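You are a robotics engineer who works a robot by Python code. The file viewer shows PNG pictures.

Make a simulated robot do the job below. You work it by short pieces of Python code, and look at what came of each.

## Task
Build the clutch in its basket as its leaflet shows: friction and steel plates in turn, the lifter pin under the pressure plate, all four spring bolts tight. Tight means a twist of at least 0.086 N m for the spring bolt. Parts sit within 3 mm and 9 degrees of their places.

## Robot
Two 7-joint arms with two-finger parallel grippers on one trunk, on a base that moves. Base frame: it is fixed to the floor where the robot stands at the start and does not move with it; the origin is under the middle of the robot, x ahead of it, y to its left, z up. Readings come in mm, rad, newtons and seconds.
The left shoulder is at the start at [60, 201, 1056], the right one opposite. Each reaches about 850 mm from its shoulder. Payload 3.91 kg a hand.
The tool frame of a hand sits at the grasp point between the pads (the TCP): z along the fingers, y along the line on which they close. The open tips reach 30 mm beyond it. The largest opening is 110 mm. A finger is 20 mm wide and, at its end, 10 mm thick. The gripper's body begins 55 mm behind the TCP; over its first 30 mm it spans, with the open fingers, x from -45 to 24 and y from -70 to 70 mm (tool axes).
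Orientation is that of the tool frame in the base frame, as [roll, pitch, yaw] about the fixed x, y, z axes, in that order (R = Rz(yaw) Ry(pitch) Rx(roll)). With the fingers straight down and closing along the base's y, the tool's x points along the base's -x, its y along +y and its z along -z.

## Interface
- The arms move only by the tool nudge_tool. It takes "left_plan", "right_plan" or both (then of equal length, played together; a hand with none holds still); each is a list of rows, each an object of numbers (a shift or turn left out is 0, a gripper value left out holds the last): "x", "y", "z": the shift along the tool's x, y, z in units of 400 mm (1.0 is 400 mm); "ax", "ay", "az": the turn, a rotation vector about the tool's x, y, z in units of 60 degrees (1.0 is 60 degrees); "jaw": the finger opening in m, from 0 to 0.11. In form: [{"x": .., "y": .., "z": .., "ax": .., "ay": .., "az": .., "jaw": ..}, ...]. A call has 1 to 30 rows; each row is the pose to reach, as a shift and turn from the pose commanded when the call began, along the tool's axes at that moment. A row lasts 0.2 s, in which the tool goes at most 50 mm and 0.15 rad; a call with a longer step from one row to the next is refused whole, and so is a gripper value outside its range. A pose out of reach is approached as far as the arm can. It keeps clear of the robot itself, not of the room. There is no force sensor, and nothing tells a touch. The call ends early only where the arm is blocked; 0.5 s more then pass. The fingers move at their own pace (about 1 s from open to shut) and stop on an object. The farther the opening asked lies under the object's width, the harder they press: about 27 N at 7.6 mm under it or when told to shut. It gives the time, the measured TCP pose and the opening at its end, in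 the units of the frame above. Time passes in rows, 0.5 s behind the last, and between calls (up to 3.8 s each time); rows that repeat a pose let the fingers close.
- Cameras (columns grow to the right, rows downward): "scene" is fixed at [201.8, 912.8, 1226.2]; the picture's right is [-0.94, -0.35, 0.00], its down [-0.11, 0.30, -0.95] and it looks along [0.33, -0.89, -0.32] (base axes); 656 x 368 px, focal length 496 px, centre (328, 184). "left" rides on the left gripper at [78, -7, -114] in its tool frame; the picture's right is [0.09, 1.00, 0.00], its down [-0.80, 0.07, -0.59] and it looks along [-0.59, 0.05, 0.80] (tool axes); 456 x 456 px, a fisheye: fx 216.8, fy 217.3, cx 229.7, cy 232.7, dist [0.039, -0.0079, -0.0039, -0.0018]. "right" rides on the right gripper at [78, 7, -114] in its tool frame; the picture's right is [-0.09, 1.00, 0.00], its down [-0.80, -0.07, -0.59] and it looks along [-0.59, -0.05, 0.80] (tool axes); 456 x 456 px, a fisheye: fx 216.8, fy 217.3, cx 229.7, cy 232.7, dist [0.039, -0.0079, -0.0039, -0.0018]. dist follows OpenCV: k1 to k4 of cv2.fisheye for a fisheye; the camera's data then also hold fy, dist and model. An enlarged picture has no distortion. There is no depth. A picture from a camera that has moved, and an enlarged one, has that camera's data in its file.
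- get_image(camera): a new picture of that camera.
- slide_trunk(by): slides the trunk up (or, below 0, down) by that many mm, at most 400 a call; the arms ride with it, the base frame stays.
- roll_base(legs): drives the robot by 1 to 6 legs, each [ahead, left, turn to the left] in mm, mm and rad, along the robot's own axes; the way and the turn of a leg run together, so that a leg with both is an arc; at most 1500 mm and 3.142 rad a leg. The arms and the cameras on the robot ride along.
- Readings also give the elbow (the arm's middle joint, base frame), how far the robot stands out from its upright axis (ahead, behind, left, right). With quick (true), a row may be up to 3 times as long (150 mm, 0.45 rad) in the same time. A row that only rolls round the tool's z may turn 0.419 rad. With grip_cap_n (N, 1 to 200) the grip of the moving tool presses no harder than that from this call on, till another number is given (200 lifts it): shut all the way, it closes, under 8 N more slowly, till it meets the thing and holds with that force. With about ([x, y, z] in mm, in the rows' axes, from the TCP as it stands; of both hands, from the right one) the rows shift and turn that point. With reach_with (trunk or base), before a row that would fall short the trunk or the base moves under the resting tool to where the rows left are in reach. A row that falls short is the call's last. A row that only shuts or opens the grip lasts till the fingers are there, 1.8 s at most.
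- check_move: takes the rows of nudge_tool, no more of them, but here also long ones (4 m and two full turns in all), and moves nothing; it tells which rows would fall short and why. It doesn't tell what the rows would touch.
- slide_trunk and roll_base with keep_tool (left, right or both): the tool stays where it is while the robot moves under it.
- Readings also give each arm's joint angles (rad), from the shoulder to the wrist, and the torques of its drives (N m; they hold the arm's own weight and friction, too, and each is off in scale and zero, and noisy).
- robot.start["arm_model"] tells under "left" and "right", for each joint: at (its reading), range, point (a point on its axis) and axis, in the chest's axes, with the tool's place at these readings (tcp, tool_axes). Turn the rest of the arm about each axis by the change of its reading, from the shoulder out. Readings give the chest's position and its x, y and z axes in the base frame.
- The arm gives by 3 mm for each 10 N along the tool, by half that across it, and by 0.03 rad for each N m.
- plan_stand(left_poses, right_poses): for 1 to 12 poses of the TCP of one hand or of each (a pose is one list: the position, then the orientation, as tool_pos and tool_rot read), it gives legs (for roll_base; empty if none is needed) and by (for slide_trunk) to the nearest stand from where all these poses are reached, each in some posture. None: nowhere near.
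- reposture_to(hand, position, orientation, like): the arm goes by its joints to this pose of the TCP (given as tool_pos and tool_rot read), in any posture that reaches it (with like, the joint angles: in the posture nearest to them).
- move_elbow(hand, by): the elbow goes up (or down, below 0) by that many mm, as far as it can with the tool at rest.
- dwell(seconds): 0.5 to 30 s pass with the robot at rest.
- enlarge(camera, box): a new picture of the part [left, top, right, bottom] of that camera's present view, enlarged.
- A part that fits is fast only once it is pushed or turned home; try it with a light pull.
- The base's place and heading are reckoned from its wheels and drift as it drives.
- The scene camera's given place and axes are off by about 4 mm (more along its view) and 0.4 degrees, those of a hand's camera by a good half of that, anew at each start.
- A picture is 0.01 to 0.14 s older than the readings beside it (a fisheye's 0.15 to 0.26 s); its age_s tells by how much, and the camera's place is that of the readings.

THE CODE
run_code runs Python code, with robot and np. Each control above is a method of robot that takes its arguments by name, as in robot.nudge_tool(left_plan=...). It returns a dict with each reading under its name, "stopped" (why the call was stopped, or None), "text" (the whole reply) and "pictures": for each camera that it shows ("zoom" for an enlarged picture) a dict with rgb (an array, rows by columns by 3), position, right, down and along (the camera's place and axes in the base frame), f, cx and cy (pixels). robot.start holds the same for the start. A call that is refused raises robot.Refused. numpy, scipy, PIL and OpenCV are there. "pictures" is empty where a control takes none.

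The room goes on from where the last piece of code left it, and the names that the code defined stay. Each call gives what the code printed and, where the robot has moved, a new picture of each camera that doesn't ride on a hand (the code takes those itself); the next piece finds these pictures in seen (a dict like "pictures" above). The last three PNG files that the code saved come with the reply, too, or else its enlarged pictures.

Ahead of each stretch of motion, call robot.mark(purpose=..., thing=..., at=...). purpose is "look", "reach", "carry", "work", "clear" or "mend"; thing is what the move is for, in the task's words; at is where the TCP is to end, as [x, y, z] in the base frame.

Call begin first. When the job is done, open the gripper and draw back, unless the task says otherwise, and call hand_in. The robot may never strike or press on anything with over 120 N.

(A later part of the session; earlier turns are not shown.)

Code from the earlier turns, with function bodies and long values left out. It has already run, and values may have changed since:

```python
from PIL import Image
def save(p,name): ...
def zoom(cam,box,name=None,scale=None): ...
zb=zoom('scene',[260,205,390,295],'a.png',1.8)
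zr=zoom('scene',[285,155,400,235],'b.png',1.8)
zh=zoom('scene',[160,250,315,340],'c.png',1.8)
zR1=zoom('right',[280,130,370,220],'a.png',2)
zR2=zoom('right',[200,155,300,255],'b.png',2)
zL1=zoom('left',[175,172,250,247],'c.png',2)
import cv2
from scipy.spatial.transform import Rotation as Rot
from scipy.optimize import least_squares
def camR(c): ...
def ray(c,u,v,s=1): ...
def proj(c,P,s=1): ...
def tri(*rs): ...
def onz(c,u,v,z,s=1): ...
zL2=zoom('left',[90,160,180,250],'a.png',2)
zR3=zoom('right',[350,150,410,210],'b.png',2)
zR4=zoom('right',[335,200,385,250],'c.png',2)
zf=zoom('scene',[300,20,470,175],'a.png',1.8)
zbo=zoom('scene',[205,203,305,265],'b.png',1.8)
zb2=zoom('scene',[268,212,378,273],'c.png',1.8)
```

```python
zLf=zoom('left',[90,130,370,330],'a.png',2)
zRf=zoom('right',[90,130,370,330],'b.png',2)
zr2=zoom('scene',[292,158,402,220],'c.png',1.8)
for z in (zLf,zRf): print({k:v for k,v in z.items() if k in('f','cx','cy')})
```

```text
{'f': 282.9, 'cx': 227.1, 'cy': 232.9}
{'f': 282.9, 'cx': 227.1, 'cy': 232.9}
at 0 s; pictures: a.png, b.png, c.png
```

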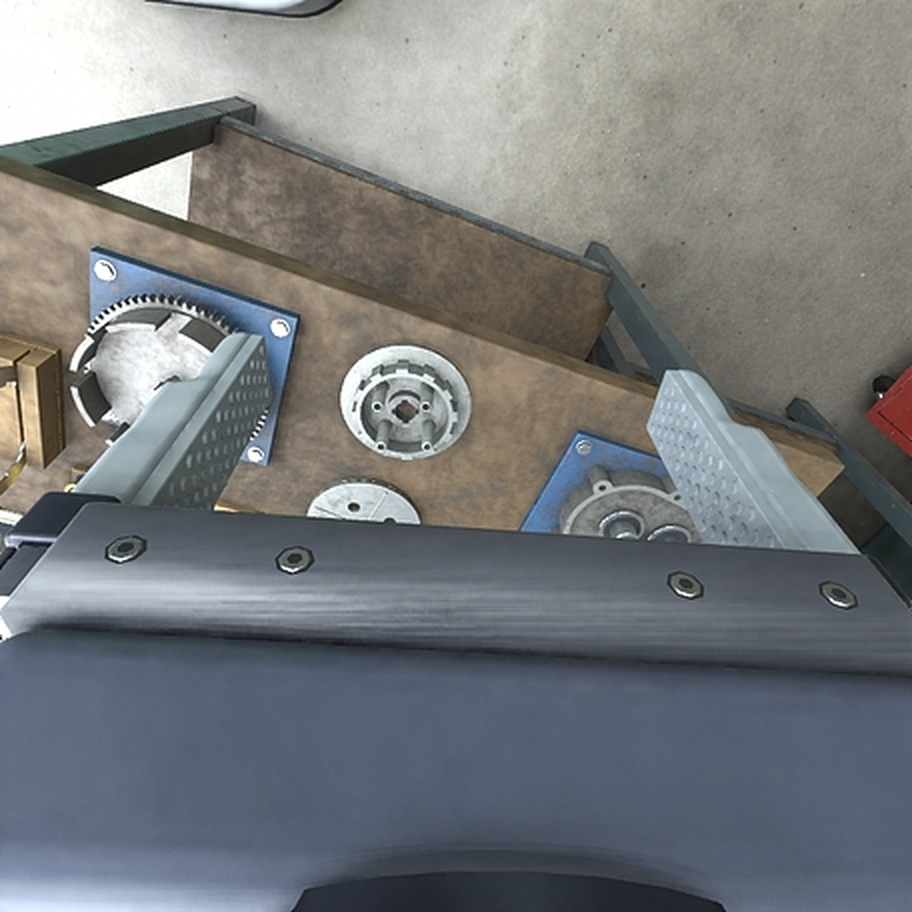

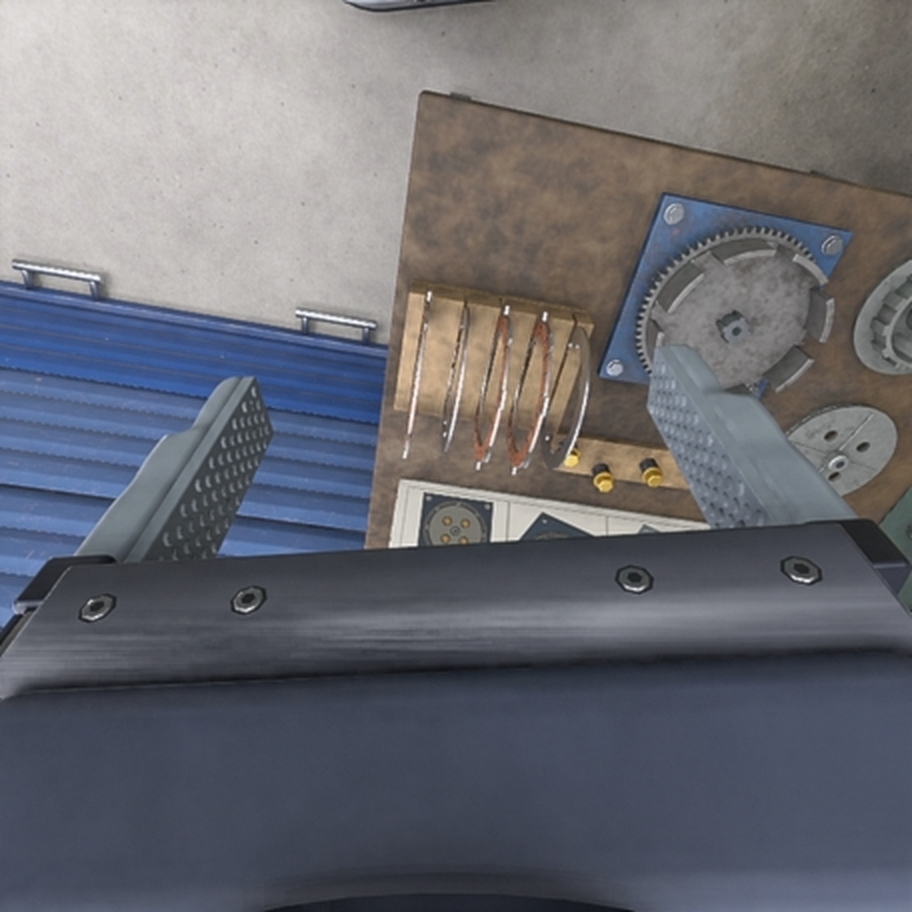

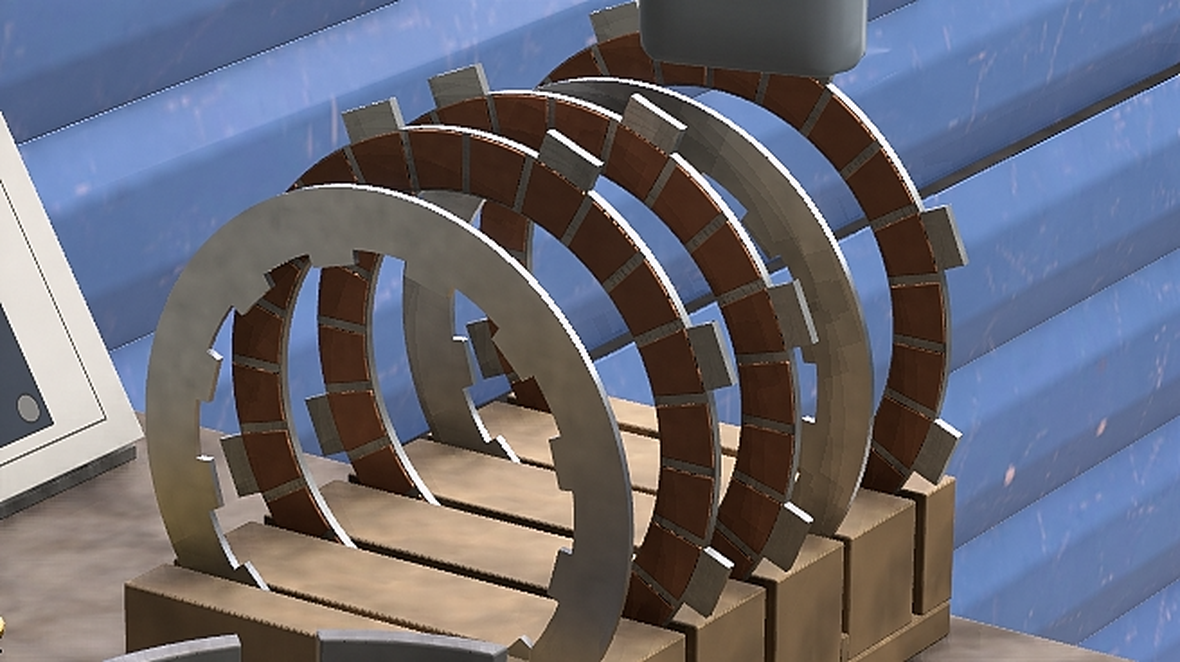

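```python
def Rrpy(r): return Rot.from_euler('xyz',r).as_matrix()
st=robot.start
TL=(np.array(st['left_tool_pos']),Rrpy(st['left_tool_rot'])); TR=(np.array(st['right_tool_pos']),Rrpy(st['right_tool_rot']))
corr={'scene':np.zeros(6),'left':np.zeros(6),'right':np.zeros(6)}
def cc(c,name,k=None):
    k=corr[name] if k is None else k
    R=camR(c); d={a:b for a,b in c.items()}
    R2=R@Rot.from_rotvec(k[:3]).as_matrix()
    d['position']=np.array(c['position'])+R@k[3:]; d['right'],d['down'],d['along']=R2.T
    return d
obs=[]
def O(n,c,cam,u,v): obs.append((n,c,cam,np.array([u,v])/(1.8 if cam=='scene' else 2)))
for n,l in {
'B1':[(zb,930,343),(zb2,1106,429),(zR1,247,266),(zL2,252,130)],
'B2':[(zb,637,549),(zR1,695,355),(zR3,102,331),(zL2,784,302)],
'B3':[(zb,208,399),(zb2,54,509),(zbo,783,600),(zL2,709,686)],
'B4':[(zR1,78,698),(zR2,793,396)],
'C1':[(zb,990,354),(zR1,210,203),(zL2,213,68)],
'C2':[(zb,651,602),(zR1,746,318),(zR3,160,288),(zL2,842,272)],
'C3':[(zb,144,421),(zL2,744,717)],
'P1':[(zh,763,230),(zL1,338,652),(zR3,372,669)],
'P2':[(zh,936,254),(zL1,321,473),(zR3,422,528)],
'P3':[(zh,868,349),(zL1,540,474),(zR3,590,503)],
'P4':[(zh,689,322),(zL1,546,652),(zR3,532,646)],
'K':[(zh,334,162),(zR4,432,566)],
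'H1':[(zh,458,212),(zR4,388,426)],'H2':[(zh,309,274),(zR4,544,480)],'H3':[(zh,219,212),(zR4,407,624)],
'S':[(zb,573,230),(zb2,587,264),(zR1,419,593)],
'b4':[(zr,136,476),(zbo,939,103),(zR2,651,697)],
'b3':[(zbo,711,143),(zR2,761,779)],
}.items():
    for c,u,v in l:
        p=c['position']; cam='scene' if p[1]>800 else ('left' if p[1]>200 else 'right')
        O(n,c,cam,u,v)
known={}
for nm,T,w in (('L',TL,54.8),('R',TR,55)):
    for sx in (1,-1):
        for sy in (1,-1): known[f'{nm}{sx}{sy}']=T[0]+T[1]@np.array([10*sx,w*sy,30])
print(proj(zLf,[known[k] for k in ['L1-1','L-1-1','L11','L-11']],2))
print(proj(zRf,[known[k] for k in ['R1-1','R-1-1','R11','R-11']],2))
print(proj(zf,[known[k] for k in ['L-1-1','L1-1','R-1-1','R1-1']],1.8))
names=sorted({o[0] for o in obs})
def initP(n):
    rs=[ray(c,*uv) for m,c,cam,uv in obs if m==n]
    if n=='B4': return onz(zR1,78,698,836.5,2)
    return tri(*rs)[0]
x0=np.r_[np.zeros(18),np.concatenate([initP(n) for n in names])]
def res(x):
    K={'scene':x[:6],'left':x[6:12],'right':x[12:18]}; P=dict(zip(names,x[18:].reshape(-1,3)))
    r=[]
    for n,c,cam,uv in obs: r+=list((proj(cc(c,cam,K[cam]),P[n])[0]-uv)/0.7)
    r+=list(K['scene']/np.array([.005]*3+[4,4,6]))
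    for h in('left','right'): r+=list(K[h]/np.array([.003]*3+[2]*3))
    for g in (['B1','B2','B3','B4'],['C1','C2','C3'],['P1','P2','P3','P4'],['H1','H2','H3'],['b3','b4']):
        z=np.array([P[n][2] for n in g]); r+=list((z-z.mean())/0.1)
    return np.array(r)
s=least_squares(res,x0); print(np.sqrt(np.mean(s.fun**2)))
x=s.x; print(x[:18].reshape(3,6)*[1000,1000,1000,1,1,1])
for n,p in zip(names,x[18:].reshape(-1,3)): print(n,p)
K={'scene':x[:6],'left':x[6:12],'right':x[12:18]}
print(proj(cc(zLf,'left',K['left']),[known[k] for k in ['L1-1','L-1-1','L11','L-11']],2))
print(proj(cc(zRf,'right',K['right']),[known[k] for k in ['R1-1','R-1-1','R11','R-11']],2))
print(proj(cc(zf,'scene',K['scene']),[known[k] for k in ['L-1-1','L1-1','R-1-1','R1-1']],1.8))
ft={}
ims=[]
for cam,boxes in (('left',[[130,172,180,222],[285,185,335,235]]),('right',[[125,190,175,240],[285,175,335,225]])):
    row=[]
    for i,b in enumerate(boxes):
        ft[cam,i]=zoom(cam,b); row.append(ft[cam,i]['rgb'])
    ims.append(np.hstack(row))
Image.fromarray(np.vstack(ims)).save('a.png')
zf2=zoom('scene',[345,70,455,150],'b.png',1.8)
```

```text
[[257.76 336.49]
 [265.69 401.22]
 [657.06 370.44]
 [636.76 430.56]]
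[[257.78 368.17]
 [277.26 427.89]
 [653.98 335.06]
 [645.8  399.2 ]]
[[585.51 514.25]
 [654.34 519.9 ]
 [719.29 252.17]
 [763.37 253.97]]
0.7541849501434202
[[ 0.69  4.37  2.63 -1.21  3.84 -4.08]
 [ 1.18 -3.97 -0.47 -1.83  1.79 -1.08]
 [-0.11  1.06 -5.01  0.86 -1.55  0.3 ]]
B1 [405.89 145.66 833.13]
B2 [437.76 263.87 833.15]
B3 [555.77 231.87 833.14]
B4 [523.24 113.82 833.14]
C1 [392.97 137.31 828.5 ]
C2 [430.44 276.95 828.59]
C3 [569.06 239.09 828.54]
H1 [609.97 315.21 828.48]
H2 [625.28 348.77 828.47]
H3 [658.71 333.41 828.5 ]
K [634.43 324.26 840.76]
P1 [520.23 341.84 855.87]
P2 [483.53 338.63 855.9 ]
P3 [480.5  375.45 855.89]
P4 [516.97 378.58 855.88]
S [480.87 189.11 869.49]
b3 [630.2  109.08 854.9 ]
b4 [598.91  77.08 854.98]
[[268.53 331.58]
 [275.74 396.19]
 [664.76 365.36]
 [644.17 425.56]]
[[254.14 372.39]
 [273.61 431.97]
 [651.17 341.47]
 [642.85 405.28]]
[[578.19 503.11]
 [646.51 508.43]
 [709.58 246.55]
 [753.4  248.23]]
at 0 s; pictures: a.png, b.png
```

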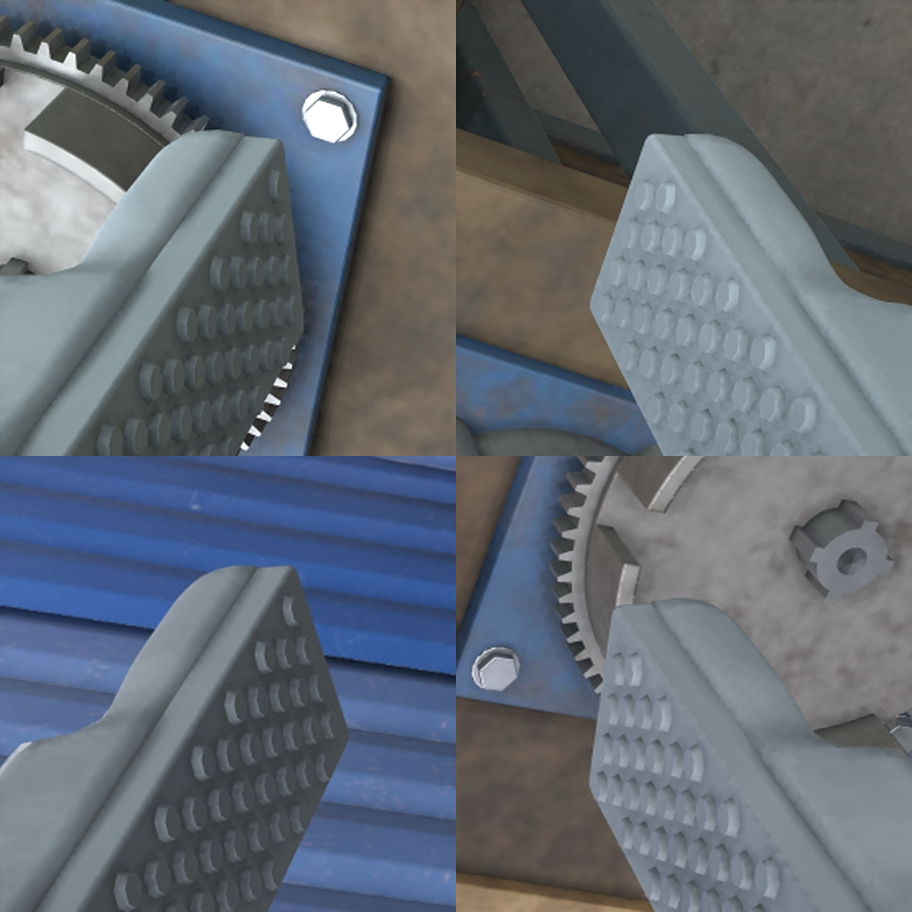

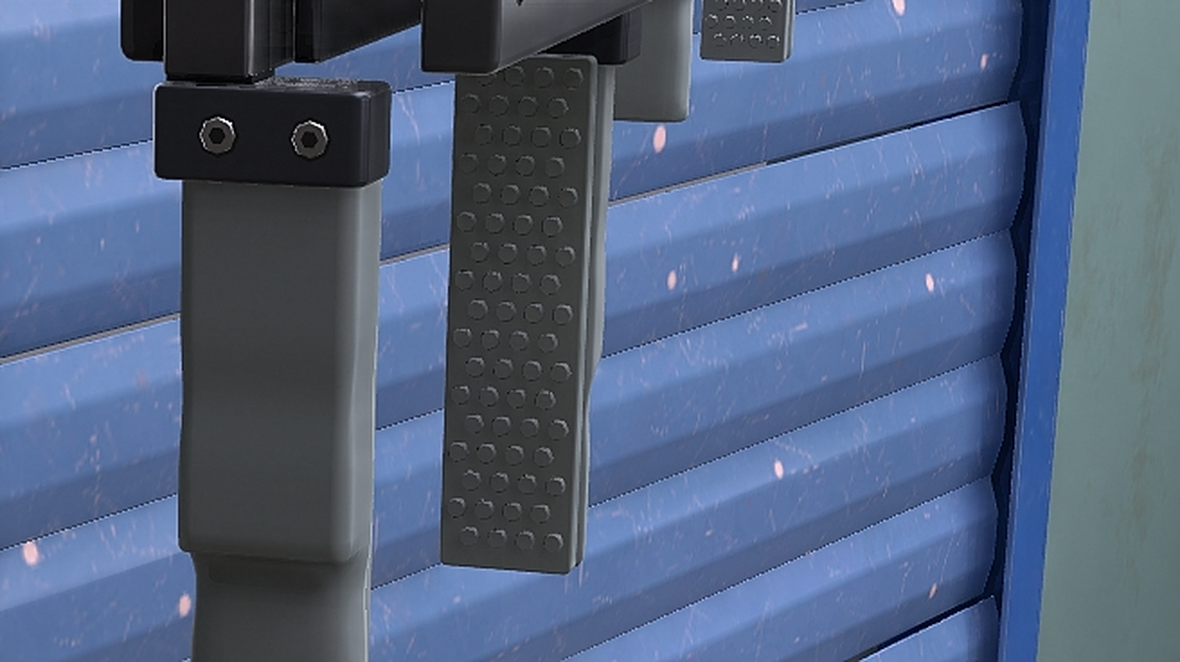

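```python
fobs=[(ft['left',0],'left',TL,1,-1,(281,140)),(ft['left',0],'left',TL,-1,-1,(304,325)),(ft['left',1],'left',TL,1,1,(195,134)),(ft['left',1],'left',TL,-1,1,(134,305)),
(ft['right',0],'right',TR,1,-1,(293,111)),(ft['right',0],'right',TR,-1,-1,(349,274)),(ft['right',1],'right',TR,1,1,(157,150)),(ft['right',1],'right',TR,-1,1,(133,329)),
(zf2,'scene',TL,-1,-1,(441/1.8,565/1.8)),(zf2,'scene',TL,1,-1,(572/1.8,573/1.8)),(zf2,'scene',TR,-1,-1,(700/1.8,59/1.8)),(zf2,'scene',TR,1,-1,(784/1.8,61/1.8))]
def res2(x):
    r=list(res(x[:-3])); hw,w,tz=x[-3:]
    K={'scene':x[:6],'left':x[6:12],'right':x[12:18]}
    for c,cam,T,sx,sy,uv in fobs:
        r+=list((proj(cc(c,cam,K[cam]),T[0]+T[1]@np.array([hw*sx,w*sy,tz]))[0]-uv)/(2.0))
    r+=[(w-55.3)/0.5,(tz-30)/0.5]
    return np.array(r)
s=least_squares(res2,np.r_[x,9.5,55,30]); print(np.sqrt(np.mean(s.fun**2)),s.fun[-26:])
x2=s.x; print(x2[:18].reshape(3,6)*[1000,1000,1000,1,1,1],x2[-3:])
PT=dict(zip(names,x2[18:-3].reshape(-1,3)))
for n,p in PT.items(): print(n,p)
corr={'scene':x2[:6],'left':x2[6:12],'right':x2[12:18]}
cov=np.linalg.inv(s.jac.T@s.jac); print(np.sqrt(np.diag(cov))[18:-3].reshape(-1,3)[[0,11,15]])
def camname(c):
    return c.get('cam') or ('scene' if c['position'][1]>800 else ('left' if c['position'][1]>200 else 'right'))
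def C(c): return cc(c,camname(c))
print('edge',onz(C(zRf),422,91,817,2),onz(C(zRf),900,195,817,2),onz(C(zRf),366,540,817,2))
print('base bottom',proj(C(zb),[PT['C2']-[0,0,h] for h in (0,10,11,12)],1.8))
```

```text
0.7832503705778334 [ 0.45  0.03 -0.25 -0.72 -0.51  0.4   0.49  0.14  0.17 -0.54 -0.08  2.71 -0.07 -0.78 -0.22 -1.63  0.41 -1.03 -1.06 -0.47  0.3   0.42 -0.58  0.75  0.61 -0.09]
[[-2.02  1.88  1.98  0.88  2.06 -5.57]
 [ 0.48 -4.97 -1.03 -1.32  0.86 -0.7 ]
 [-2.25  1.18 -6.28  0.35 -2.51 -0.02]] [ 9.53 55.61 29.96]
B1 [405.83 145.32 832.12]
B2 [437.61 263.7  832.16]
B3 [556.01 231.83 832.11]
B4 [523.56 113.57 832.13]
C1 [392.9  136.95 827.48]
C2 [430.25 276.77 827.6 ]
C3 [569.33 239.   827.53]
H1 [610.23 315.5  827.55]
H2 [625.54 349.14 827.54]
H3 [659.11 333.85 827.56]
K [634.74 324.63 839.87]
P1 [520.1  341.87 855.12]
P2 [483.32 338.61 855.16]
P3 [480.25 375.43 855.15]
P4 [516.8  378.62 855.14]
S [480.91 188.97 868.63]
b3 [630.95 109.03 853.63]
b4 [599.6   76.93 853.7 ]
[[0.53 0.44 0.9 ]
 [0.71 0.52 0.91]
 [0.59 0.44 0.84]]
edge [319.67 -24.55 817.  ] [410.1  308.79 817.  ] [ 714.97 -132.04  817.  ]
base bottom [[648.74 604.55]
 [648.66 646.04]
 [648.65 650.17]
 [648.64 654.3 ]]
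at 0 s; pictures: none, as the robot has not moved
```

```python
from scipy.ndimage import map_coordinates, gaussian_filter
def pol(r,a,z=0):
    r,a,z=np.broadcast_arrays(r,a,z); return np.stack([r*np.cos(a),r*np.sin(a),z],-1).astype(float)
def arc(r,a0,a1,z,n=10):
    t=a0+(a1-a0)*(np.arange(n)+.5)/n; return np.stack([pol(r,t,z),pol(r,t+1e-3*np.sign(a1-a0),z)],1)
def seg(p,q,n=3):
    p=np.array(p,float);q=np.array(q,float);t=((np.arange(n)+.5)/n)[:,None]
    return np.stack([p+(q-p)*t,p+(q-p)*(t+1e-2)],1)
def Rz(a): return Rot.from_euler('z',a).as_matrix()
def place(E,p,R): return E@R.T+np.array(p)
def find_edges(c,E,srch,thr=4):
    im=c.setdefault('_g',gaussian_filter(c['rgb'].astype(float),(0.6,0.6,0)))
    a=proj(c,E[:,0]);b=proj(c,E[:,1]);t=b-a;t/=np.linalg.norm(t,axis=1)[:,None]+1e-12;n=np.c_[-t[:,1],t[:,0]]
    ss=np.arange(-srch-.5,srch+.51,.25)
    g=0
    for dt in(-1,0,1):
        P=a[:,None]+n[:,None]*ss[None,:,None]+dt*t[:,None]-.5
        g=g+np.stack([map_coordinates(im[...,k],[P[...,1],P[...,0]],order=1,mode='nearest') for k in range(3)],-1)/3
    d=np.linalg.norm(g[:,4:]-g[:,:-4],axis=2); s2=ss[2:-2]
    w=d*np.exp(-.5*(s2/(srch*.9))**2)
    pk=np.zeros_like(w); pk[:,1:-1]=((d[:,1:-1]>=d[:,:-2])&(d[:,1:-1]>=d[:,2:]))
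    j=(w*pk).argmax(1); i=np.arange(len(j)); jj=np.clip(j,1,len(s2)-2)
    den=d[i,jj-1]-2*d[i,jj]+d[i,jj+1]; off=np.where(den<-1e-9,.5*(d[i,jj-1]-d[i,jj+1])/np.minimum(den,-1e-9),0)
    H,W=im.shape[:2]
    ok=(d[i,j]>thr)&(j>0)&(a[:,0]>3)&(a[:,0]<W-3)&(a[:,1]>3)&(a[:,1]<H-3)
    return a+n*(s2[j]+.25*np.clip(off,-1,1))[:,None],n,ok
def efit(model,p0,free,views,srch=(5,3,2,1.5),prior=None,verbose=True,masks=None):
    p=dict(p0)
    for sr in srch:
        M=[]
        for vi,c in enumerate(views):
            E=model(p,vi); q,n,ok=find_edges(c,E,sr)
            if masks and masks[vi] is not None: ok&=masks[vi](proj(c,E[:,0]),E[:,0])
            M.append((q,n,ok))
        def r(x):
            pp=dict(p); pp.update(zip(free,x)); o=[]
            for vi,(c,(q,n,ok)) in enumerate(zip(views,M)):
                o.append((((proj(c,model(pp,vi)[:,0])-q)*n).sum(1))[ok])
            if prior: o.append(np.array([(pp[k]-p0[k])/v for k,v in prior.items()]))
            return np.concatenate(o)
        s=least_squares(r,[p[k] for k in free],loss='cauchy',f_scale=max(.4,sr/4),x_scale='jac',max_nfev=30)
        p.update(zip(free,s.x))
    if verbose: print({k:round(float(p[k]),2) for k in free},'n',len(s.fun),'med',round(float(np.median(abs(s.fun))),2))
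    return p
def overlay(c,Es,name=None,s=2,col=(255,0,0)):
    im=np.array(Image.fromarray(c['rgb']).resize((int(c['rgb'].shape[1]*s),int(c['rgb'].shape[0]*s)),Image.LANCZOS))
    if not isinstance(Es,list): Es=[Es]
    for E,cl in zip(Es,[col,(0,255,0),(0,255,255),(255,0,255),(255,255,0)]*3):
        P=E[:,0] if E.ndim==3 else E
        for u,v in proj(c,P,s)-.5:
            if abs(u)<5000 and abs(v)<5000: cv2.circle(im,(int(u*16),int(v*16)),20,cl,-1,cv2.LINE_AA,4)
    if name: Image.fromarray(im).save(name)
    return im
D=np.pi/180
# manual start values for basket
c=C(zb2)
for z in (872,874,876):
    P=np.array([onz(c,u,v,z,1.8) for u,v in [(391,348),(604,367),(695,361),(880,309),(321,322),(573,59),(766,72),(322,103),(492,62)]])
    s=least_squares(lambda x:np.hypot(*(P[:,:2]-x[:2]).T)-x[2],[480,190,60]); print(z,s.x,np.degrees(np.arctan2(*(P[:,:2]-s.x[:2]).T[::-1]))%45)
P=np.array([onz(c,u,v,868.6,1.8) for u,v in [(530,251),(547,245),(618,239),(636,245),(648,277),(631,284),(560,288),(541,283)]])-PT['S']
print(np.hypot(P[:,0],P[:,1]),np.degrees(np.arctan2(P[:,1],P[:,0]))%90)
hc=np.mean([PT[k] for k in('P1','P2','P3','P4')],0); print(hc,[np.degrees(np.arctan2(*(PT[k]-hc)[1::-1]))%90 for k in('P1','P2','P3','P4')])
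print(tri(ray(C(zh),*(736,480),1.8),ray(C(zL1),*(668,521),2)))
```

```text
872 [486.58 172.98  61.99] [36.94 23.06 36.05 23.38 23.44 23.67 36.83 23.4  36.78]
874 [484.95 177.19  61.64] [36.94 23.06 36.05 23.38 23.44 23.67 36.83 23.4  36.78]
876 [483.33 181.4   61.29] [36.94 23.06 36.05 23.38 23.44 23.67 36.83 23.4  36.78]
[10.53  9.88 10.94 10.81 10.99 10.39  9.95 10.15] [81.44 61.64 83.42 63.56 83.8  63.68 85.76 65.21]
[500.12 358.63 855.14] [np.float64(50.00001880491262), np.float64(50.005297061685184), np.float64(49.780843555407984), np.float64(50.148482559524886)]
(array([497.59, 398.72, 837.35]), [0.71, 0.71])
at 0 s; pictures: none, as the robot has not moved
```

```python
def basket(p,vi=0):
    E=[]
    for k in range(8):
        a=(p['a']+45*k)*D
        h=p['hs']*D
        for r in (p['ri'],p['ro']): E.append(arc(r,a+h+.03,a+45*D-h-.03,0,8))
        for sg in (1,-1): E.append(seg(pol(p['ri']+.5,a+sg*h),pol(p['ro']-.5,a+sg*h),3))
    return np.concatenate(E)+[p['x'],p['y'],p['z']]
def shaft(p,vi=0):
    E=[arc(p['rh'],0,2*np.pi,0,24)]
    for k in range(4):
        a=(p['a']+90*k)*D; R=Rz(a)
        E.append(arc(p['r'],a+20*D,a+70*D,0,6))
        E.append(seg([p['ro'],-p['w']+.3,0],[p['ro'],p['w']-.3,0],3)@R.T)
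        for sg in(1,-1): E.append(seg([p['r'],sg*p['w'],0],[p['ro']-.3,sg*p['w'],0],3)@R.T)
    return np.concatenate(E)+[p['x'],p['y'],p['z']]
def hubm(p,vi=0):
    E=[]
    for k in range(12):
        a=(p['a']+30*k)*D; R=Rz(a); z=p['hd']
        E.append(seg([p['rt'],-p['wt']+.5,z],[p['rt'],p['wt']-.5,z],4)@R.T)
        for sg in(1,-1): E.append(seg([p['rd']+.3,sg*p['wt'],z],[p['rt']-.3,sg*p['wt'],z],2)@R.T)
        E.append(arc(p['rd'],a+9*D,a+21*D,z,3))
    E.append(arc(p['rin'],0,2*np.pi,p['hd'],48))
    E.append(arc(p['rf'],0,2*np.pi,p['hf'],90))
    for k in range(4):
        E.append(arc(p['rph'],0,2*np.pi,p['hp'],12)+pol(p['rp'],(p['a']+45+90*k)*D))
    return np.concatenate(E)@Rot.from_rotvec([p.get('tx',0)*D,p.get('ty',0)*D,0]).as_matrix().T+[p['x'],p['y'],p['z']]
def hubbore(p,vi=0):
    E=[arc(p['rb'],0,2*np.pi,0,30)]
    for k in range(4):
        a=(p['a']+90*k)*D; R=Rz(a)
        E.append(arc(p['r'],a+22*D,a+68*D,0,6))
        E.append(seg([p['ro'],-p['w']+.3,0],[p['ro'],p['w']-.3,0],3)@R.T)
        for sg in(1,-1): E.append(seg([p['r'],sg*p['w'],0],[p['ro']-.3,sg*p['w'],0],3)@R.T)
    return np.concatenate(E)+[p['x'],p['y'],p['z']]
zR5=zoom('right',[308,163,348,203]); zs=zoom('scene',[270,210,380,272]); zh2=zoom('scene',[215,275,325,337]); zL3=zoom('left',[186,182,238,234])
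V=[C(zb2),C(zR1),C(zL2)]
pB=efit(basket,dict(x=480.9,y=189,z=879.5,ri=57.5,ro=60.7,a=30,hs=6.6),['x','y','z','ri','ro','a','hs'],V,srch=(4,3,2,1.5))
overlay(V[0],basket(pB),'a.png',1.8)
pS=efit(shaft,dict(x=480.9,y=189,z=868.6,rh=3.3,r=8.3,ro=10.3,w=1.9,a=-16),['x','y','z','rh','r','ro','w','a'],[C(zb2),C(zR5)],srch=(3,2,1.5))
V=[C(zh2),C(zL3),C(zR3)]
pH=efit(hubm,dict(x=500.1,y=358.6,z=817.5,a=5,hd=21,rt=40.5,wt=4,rd=37.5,rin=34,rf=54,hf=3,rph=3,hp=37.6,rp=26),['x','y','a','hd','rt','wt','rd','rin','rf','hf','rph','hp','rp'],V,srch=(8,6,4,3,2,1.5))
print(tri(ray(C(zh),*(742,401),1.8),ray(C(zL1),*(450,562),2)))
pHb=efit(hubbore,dict(x=pH['x'],y=pH['y'],z=829.5,a=5,rb=15,r=8.7,ro=11,w=2.4),['x','y','z','a','rb','r','ro','w'],V,srch=(6,4,3,2,1.5))
overlay(V[0],[hubm(pH),hubbore(pHb)],'b.png',1.8);overlay(V[1],[hubm(pH),hubbore(pHb)],'c.png',2);
```

```text
{'x': 480.85, 'y': 188.5, 'z': 879.39, 'ri': 56.21, 'ro': 60.7, 'a': 29.88, 'hs': 6.74} n 387 med 0.35
{'x': 481.19, 'y': 188.9, 'z': 868.52, 'rh': 3.55, 'r': 8.4, 'ro': 10.44, 'w': 1.92, 'a': -15.01} n 155 med 0.21
{'x': 500.44, 'y': 358.69, 'a': 4.98, 'hd': 21.39, 'rt': 42.29, 'wt': 4.5, 'rd': 39.26, 'rin': 35.65, 'rf': 53.66, 'hf': 5.07, 'rph': 2.94, 'hp': 37.95, 'rp': 26.06} n 801 med 0.45
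(array([517.41, 359.43, 826.51]), [0.27, 0.27])
{'x': 501.09, 'y': 358.55, 'z': 830.6, 'a': 4.84, 'rb': 15.07, 'r': 8.92, 'ro': 11.11, 'w': 2.47} n 187 med 0.26
at 0 s; pictures: a.png, b.png, c.png
```

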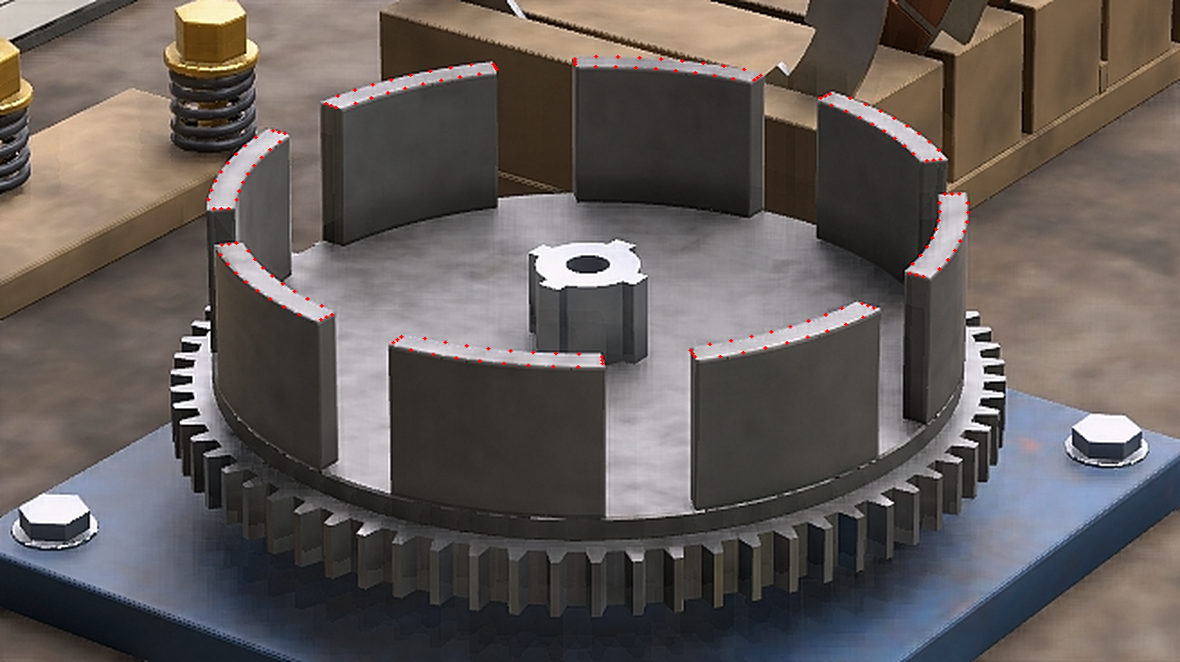

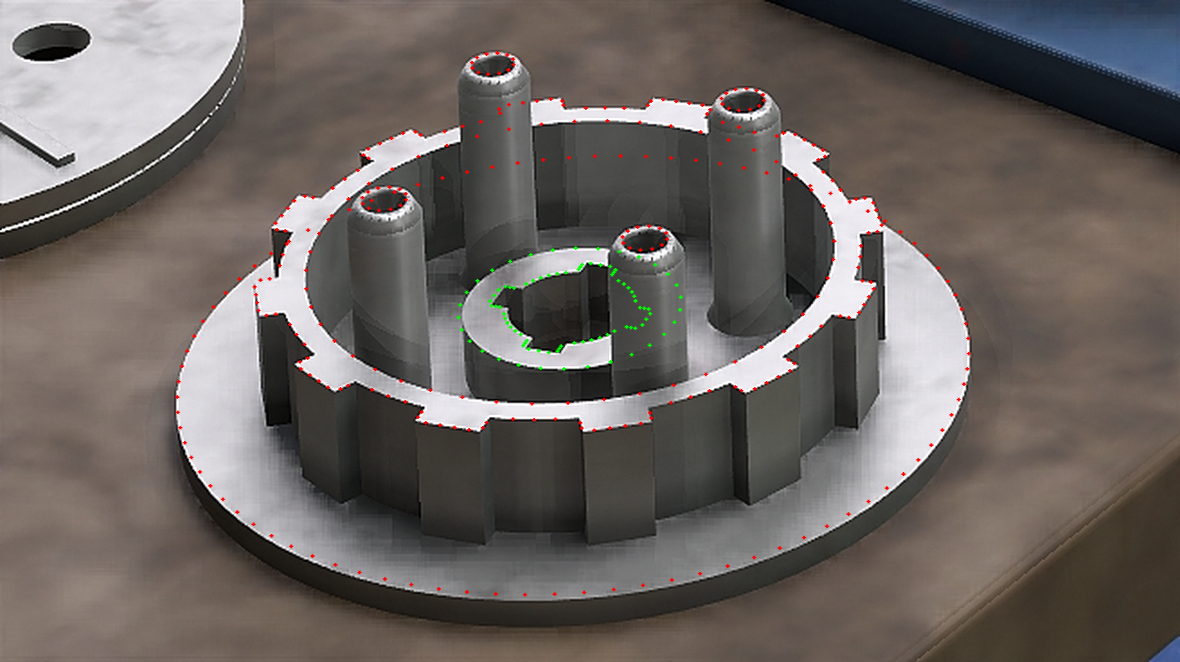

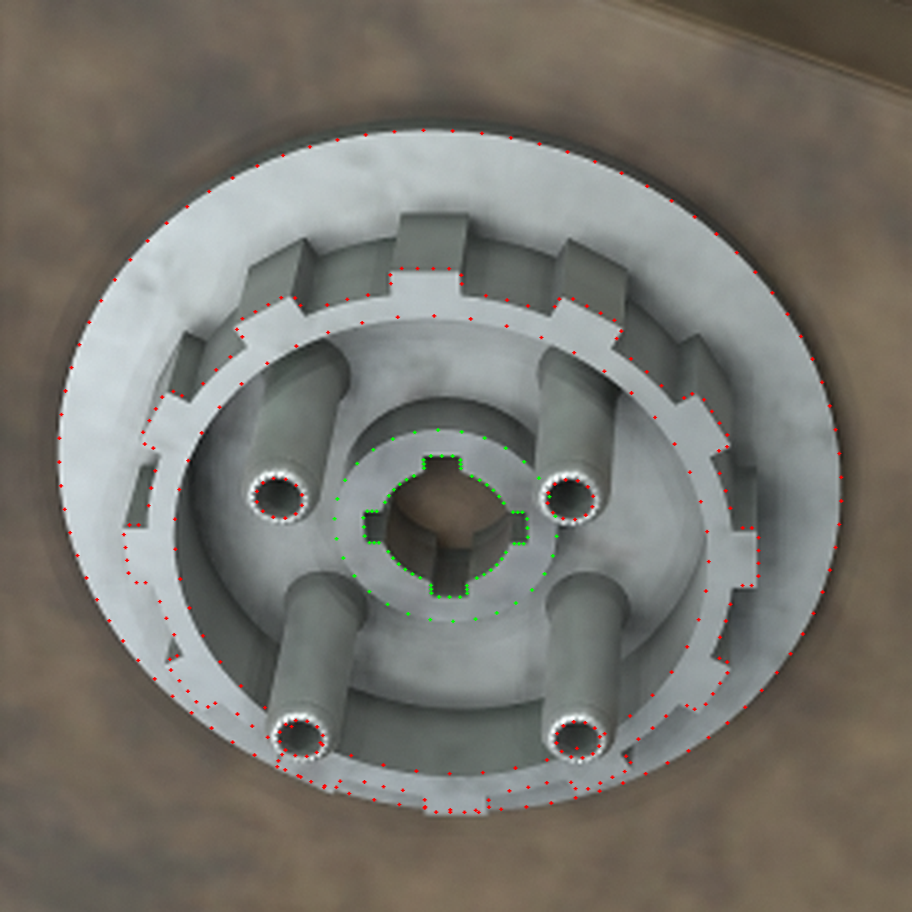

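```python
BA=-15.0*D
U=np.array([np.cos(BA),np.sin(BA),0]); Vv=np.array([-np.sin(BA),np.cos(BA),0]); Z=np.array([0,0,1.])
BC=np.array([481.0,188.7,0])
def uvz(P): P=np.array(P)-BC; return np.stack([P@U,P@Vv,P[...,2]],-1)
def W(u,v,z): return BC+u*U+v*Vv+z*Z
c=C(zR2)
# tab tips seen from both cameras
print(uvz(tri(ray(C(zr2),*(575,144),1.8),ray(c,*(563,517),2))[0]))
print(uvz(tri(ray(C(zr2),*(662,110),1.8),ray(c,*(426,497),2))[0]))
print(uvz(tri(ray(C(zr2),*(719,556),1.8),ray(c,*(562,224),2))[0]))
print(uvz(tri(ray(C(zr2),*(798,512),1.8),ray(c,*(437,202),2))[0]))
print(uvz(tri(ray(C(zr2),*(948,428),1.8),ray(c,*(182,157),2))[0]))
print('rack',uvz(tri(ray(C(zr),*(910,395),1.8),ray(c,*(122,143),2))[0]))
print('edge',uvz(onz(C(zRf),422,91,817.5,2)),uvz(onz(C(zRf),900,195,817.5,2)))
print('leaflet',[uvz(onz(c,u,v,820,2)) for u,v in [(88,757),(900,856)]])
print('hub',uvz([500.4,358.7,0]),'K',uvz(PT['K']),uvz(PT['b3']),uvz(PT['b4']))
zr3=zoom('scene',[292,158,402,220]); zR6=zoom('right',[205,162,285,242],'a.png',2)
zL4=zoom('left',[20,175,105,260],'b.png',2)
zoom('scene',[60,60,340,290],'c.png',1.8);
```

```text
[  46.08 -140.3   941.49]
[  45.76 -168.16  941.52]
[  13.95 -140.01  868.65]
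[  14.04 -167.99  868.44]
[  13.92 -223.97  868.43]
rack [  19.09 -237.17  852.78]
edge [-100.67 -247.72  817.5 ] [-99.6   97.28 817.5 ]
leaflet [array([ 217.5 , -223.28,  820.  ]), array([211.39,  30.4 , 820.  ])]
hub [-25.26 169.23   0.  ] K [113.32 171.09 839.87] [165.46 -38.14 853.63] [143.49 -77.27 853.7 ]
at 0 s; pictures: a.png, b.png, c.png
```

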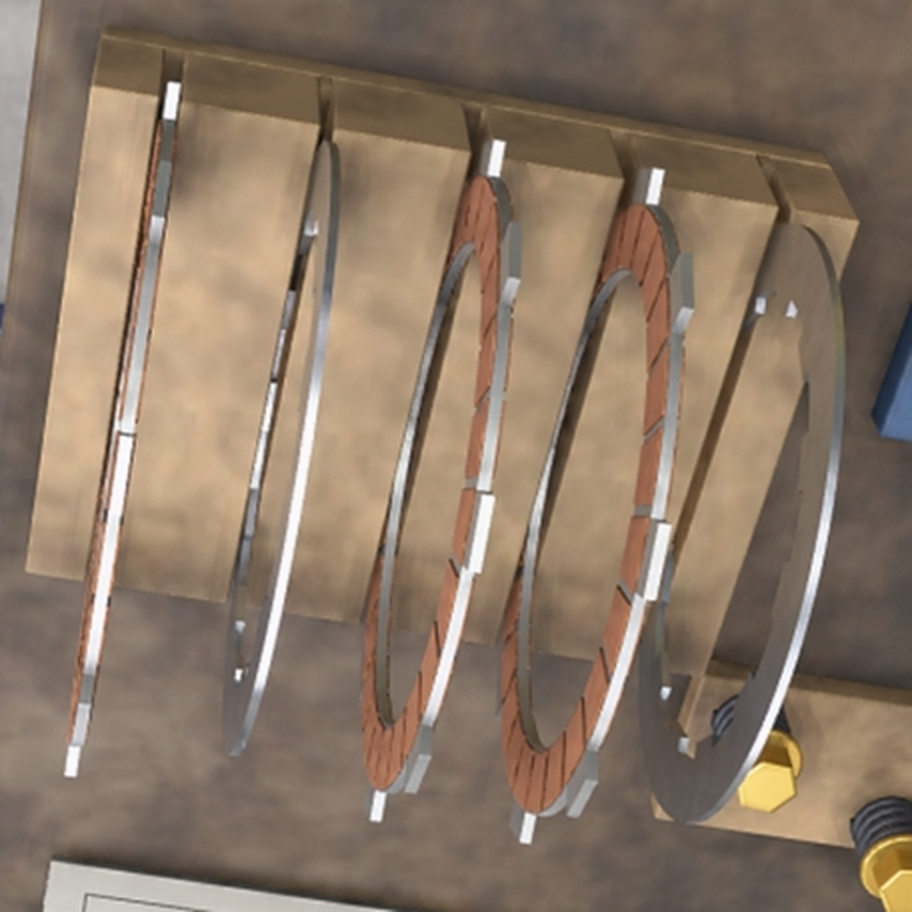

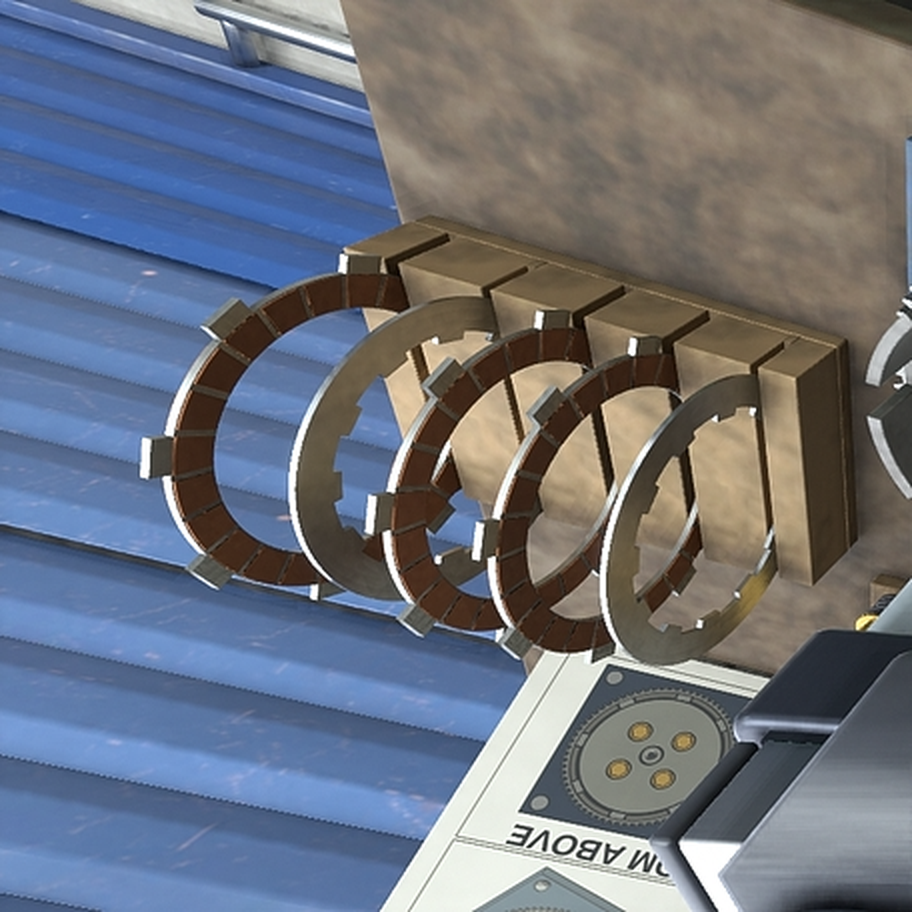

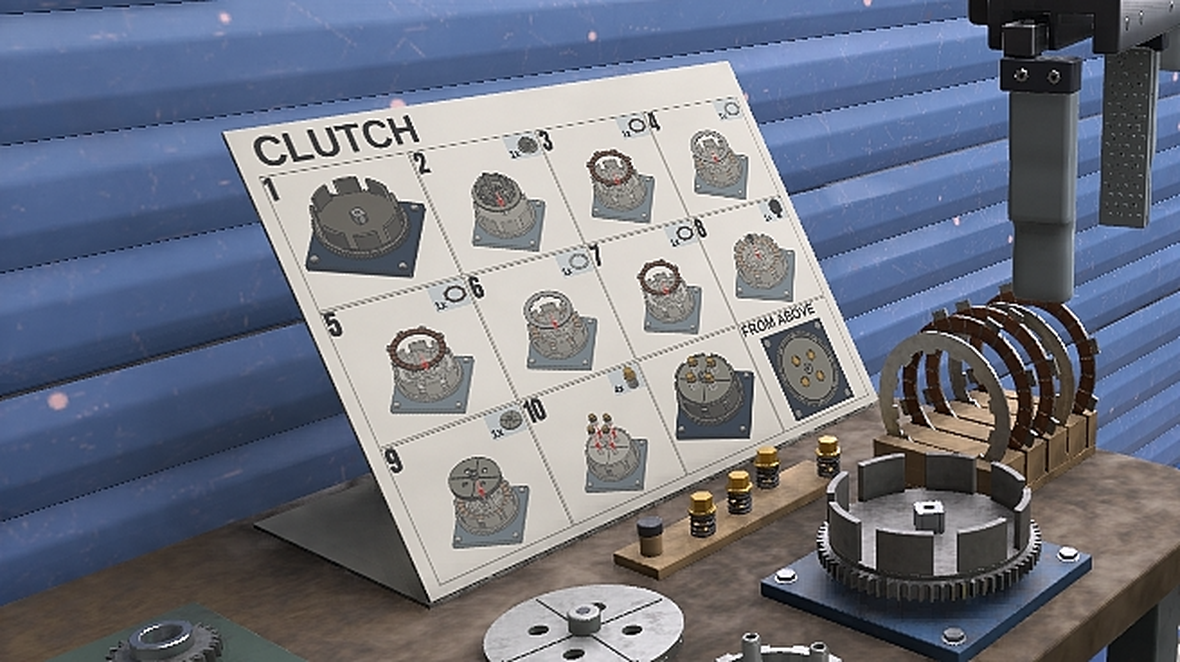

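```python
def fric_local(p,z,ang=None):
    E=[]
    for k in range(8):
        a=(p['a']+45*k)*D; R=Rz(a)
        E.append(arc(p['ro'],a+9*D,a+36*D,z,8))
        E.append(seg([p['rt'],-p['wt']+.7,z],[p['rt'],p['wt']-.7,z],5)@R.T)
        for sg in(1,-1): E.append(seg([p['ro']+.7,sg*p['wt'],z],[p['rt']-.5,sg*p['wt'],z],4)@R.T)
    E.append(arc(p['ri'],0,2*np.pi,z,80))
    return np.concatenate(E)
def steel_local(p,z):
    E=[arc(p['ro'],0,2*np.pi,z,100)]
    for k in range(12):
        a=(p['a']+30*k)*D; R=Rz(a)
        E.append(arc(p['ri'],a+9*D,a+21*D,z,4))
        E.append(seg([p['rt'],-p['wt']+.7,z],[p['rt'],p['wt']-.7,z],4)@R.T)
        for sg in(1,-1): E.append(seg([p['rt']+.5,sg*p['wt'],z],[p['ri']-.7,sg*p['wt'],z],3)@R.T)
    return np.concatenate(E)
RR=np.c_[-U,Z,Vv]
def rackF(p,vi=0): return place(fric_local(p,0),W(p['u'],p['v'],p['z']),RR@Rot.from_rotvec([p['tx']*D,p['ty']*D,0]).as_matrix())
def rackS(p,vi=0): return place(steel_local(p,0),W(p['u'],p['v'],p['z']),RR@Rot.from_rotvec([p['tx']*D,p['ty']*D,0]).as_matrix())
zL5=zoom('left',[28,185,82,242])
V=[C(zr3),C(zL5)]
m=lambda uv,P:P[:,2]>856
pS1=efit(rackS,dict(u=70,v=-111,z=877,a=0,ro=54,ri=43,rt=40,wt=4,tx=0,ty=0),['u','z','ro'],V[:1],srch=(12,8),masks=[m,m])
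print(uvz(np.array([ (lambda o,d:o+d*((W(0,-111,0)-o)@Vv)/(d@Vv))(*ray(C(zr2),u,v,1.8)) for u,v in [(146,400),(340,187),(628,540),(199,430),(575,520),(355,265),(310,262),(218,460),(222,505),(562,490),(552,440)]])))
pF=dict(u=70,v=-138.5,z=885,a=22.5,ro=54,ri=43,rt=61,wt=6,tx=0,ty=0)
overlay(V[0],[rackS(pS1),rackF(pF)],'a.png',1.8);overlay(V[1],[rackS(pS1),rackF(pF)],'b.png',2);
```

```text
{'u': 68.84, 'z': 878.26, 'ro': 56.86} n 172 med 2.97
[[ 123.78 -111.    884.62]
 [  78.17 -111.    935.25]
 [  15.05 -111.    880.78]
 [ 111.22 -111.    881.24]
 [  26.4  -111.    882.06]
 [  74.87 -111.    920.96]
 [  85.04 -111.    919.58]
 [ 106.81 -111.    876.17]
 [ 105.99 -111.    867.29]
 [  29.25 -111.    887.19]
 [  31.5  -111.    896.26]]
at 0 s; pictures: a.png, b.png
```

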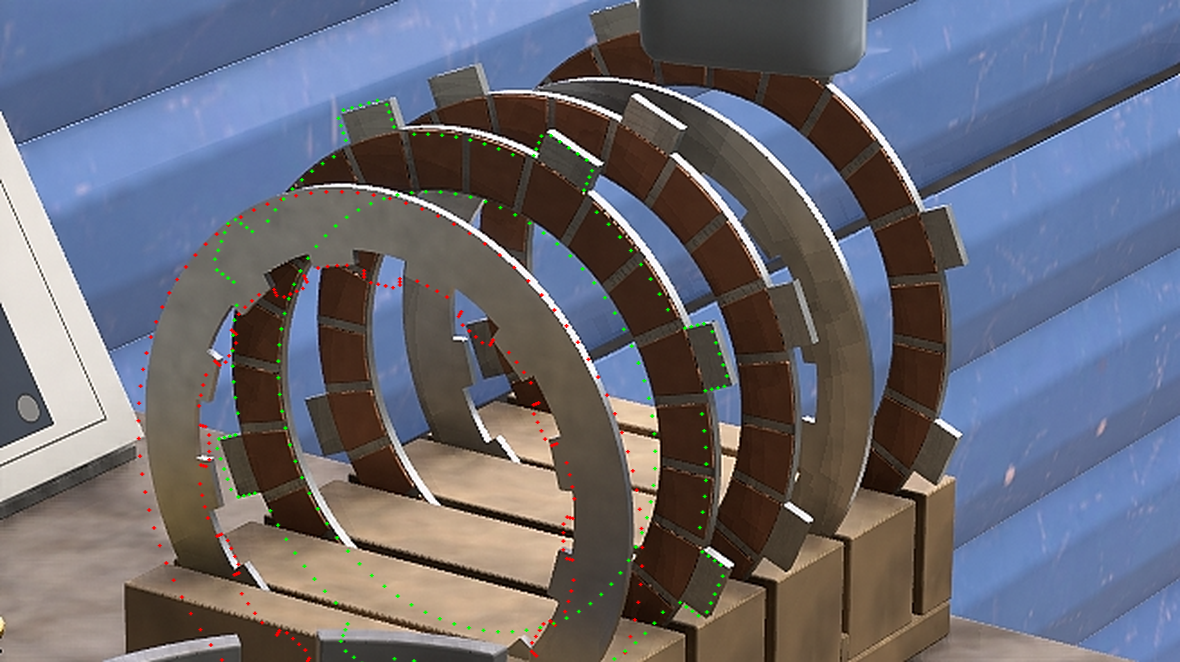

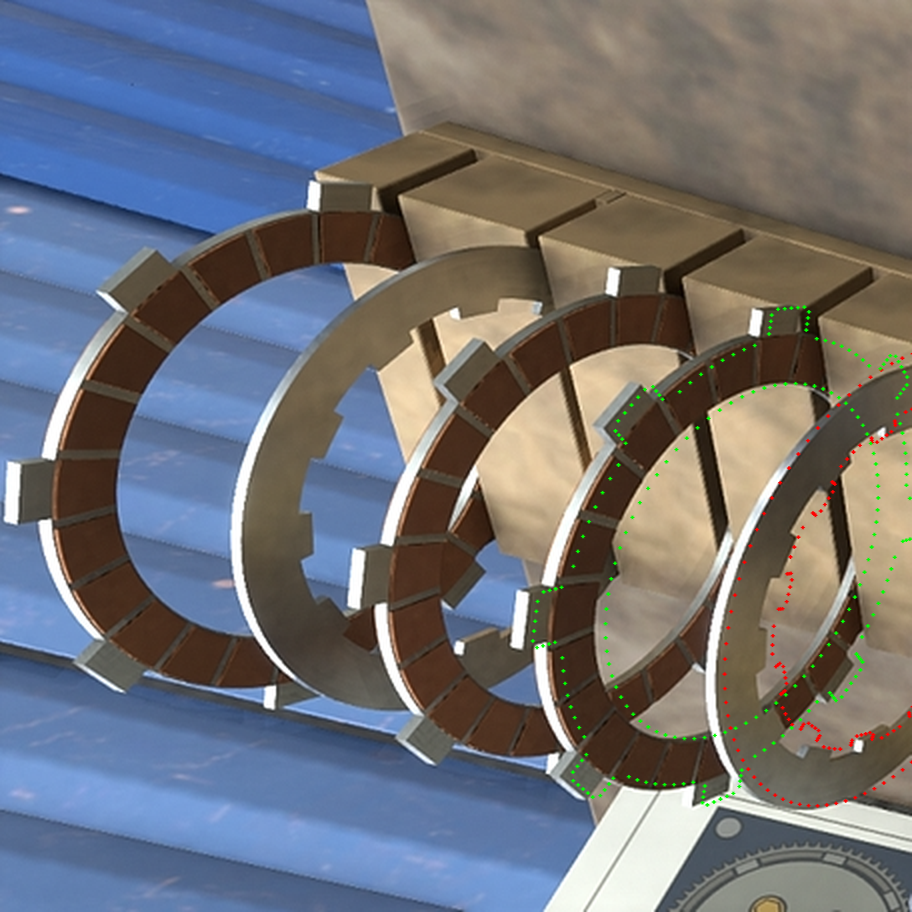

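```python
V=[C(zr3),C(zL5),C(zL4)]
pS1=efit(rackS,dict(u=69.5,v=-111,z=880.5,a=15,ro=55,ri=43,rt=40,wt=4.5,tx=0,ty=0),['u','z','ro','a','ri','rt','wt'],V[:1],srch=(5,3,2,1.5),masks=[m,m,m])
def notS(c):
    def f(uv,P):
        o=c['position']; d=P-o; t=((W(0,-111,0)-o)@Vv)/(d@Vv); q=uvz(o+d*t[:,None]); r=np.hypot(q[:,0]-pS1['u'],q[:,2]-pS1['z'])
        return (P[:,2]>856)&((r>56.5)|(r<39))
    return f
pF=efit(rackF,dict(u=69.8,v=-138.5,z=885,a=22.5,ro=55,ri=43.5,rt=61,wt=6,tx=0,ty=0),['u','z','ro','a','ri','rt','wt'],V[:1],srch=(3,2,1.5),masks=[notS(v) for v in V])
im=overlay(V[0],[rackS(pS1),rackF(pF)],'a.png',1.8);overlay(V[1],[rackS(pS1),rackF(pF)],'b.png',2);
# thickness check
overlay(C(zR6),[rackS({**pS1,'v':-111}),rackS({**pS1,'v':-113}),rackF({**pF,'v':-222.5}),rackF({**pF,'v':-225.5}),rackS({**pS1,'v':-195})],'c.png',2.5);
```

```text
{'u': 69.38, 'z': 881.26, 'ro': 54.66, 'a': 14.98, 'ri': 42.87, 'rt': 39.76, 'wt': 5.0} n 182 med 0.14
{'u': 69.04, 'z': 885.16, 'ro': 55.17, 'a': 22.48, 'ri': 43.16, 'rt': 60.63, 'wt': 5.98} n 140 med 0.1
at 0 s; pictures: a.png, b.png, c.png
```

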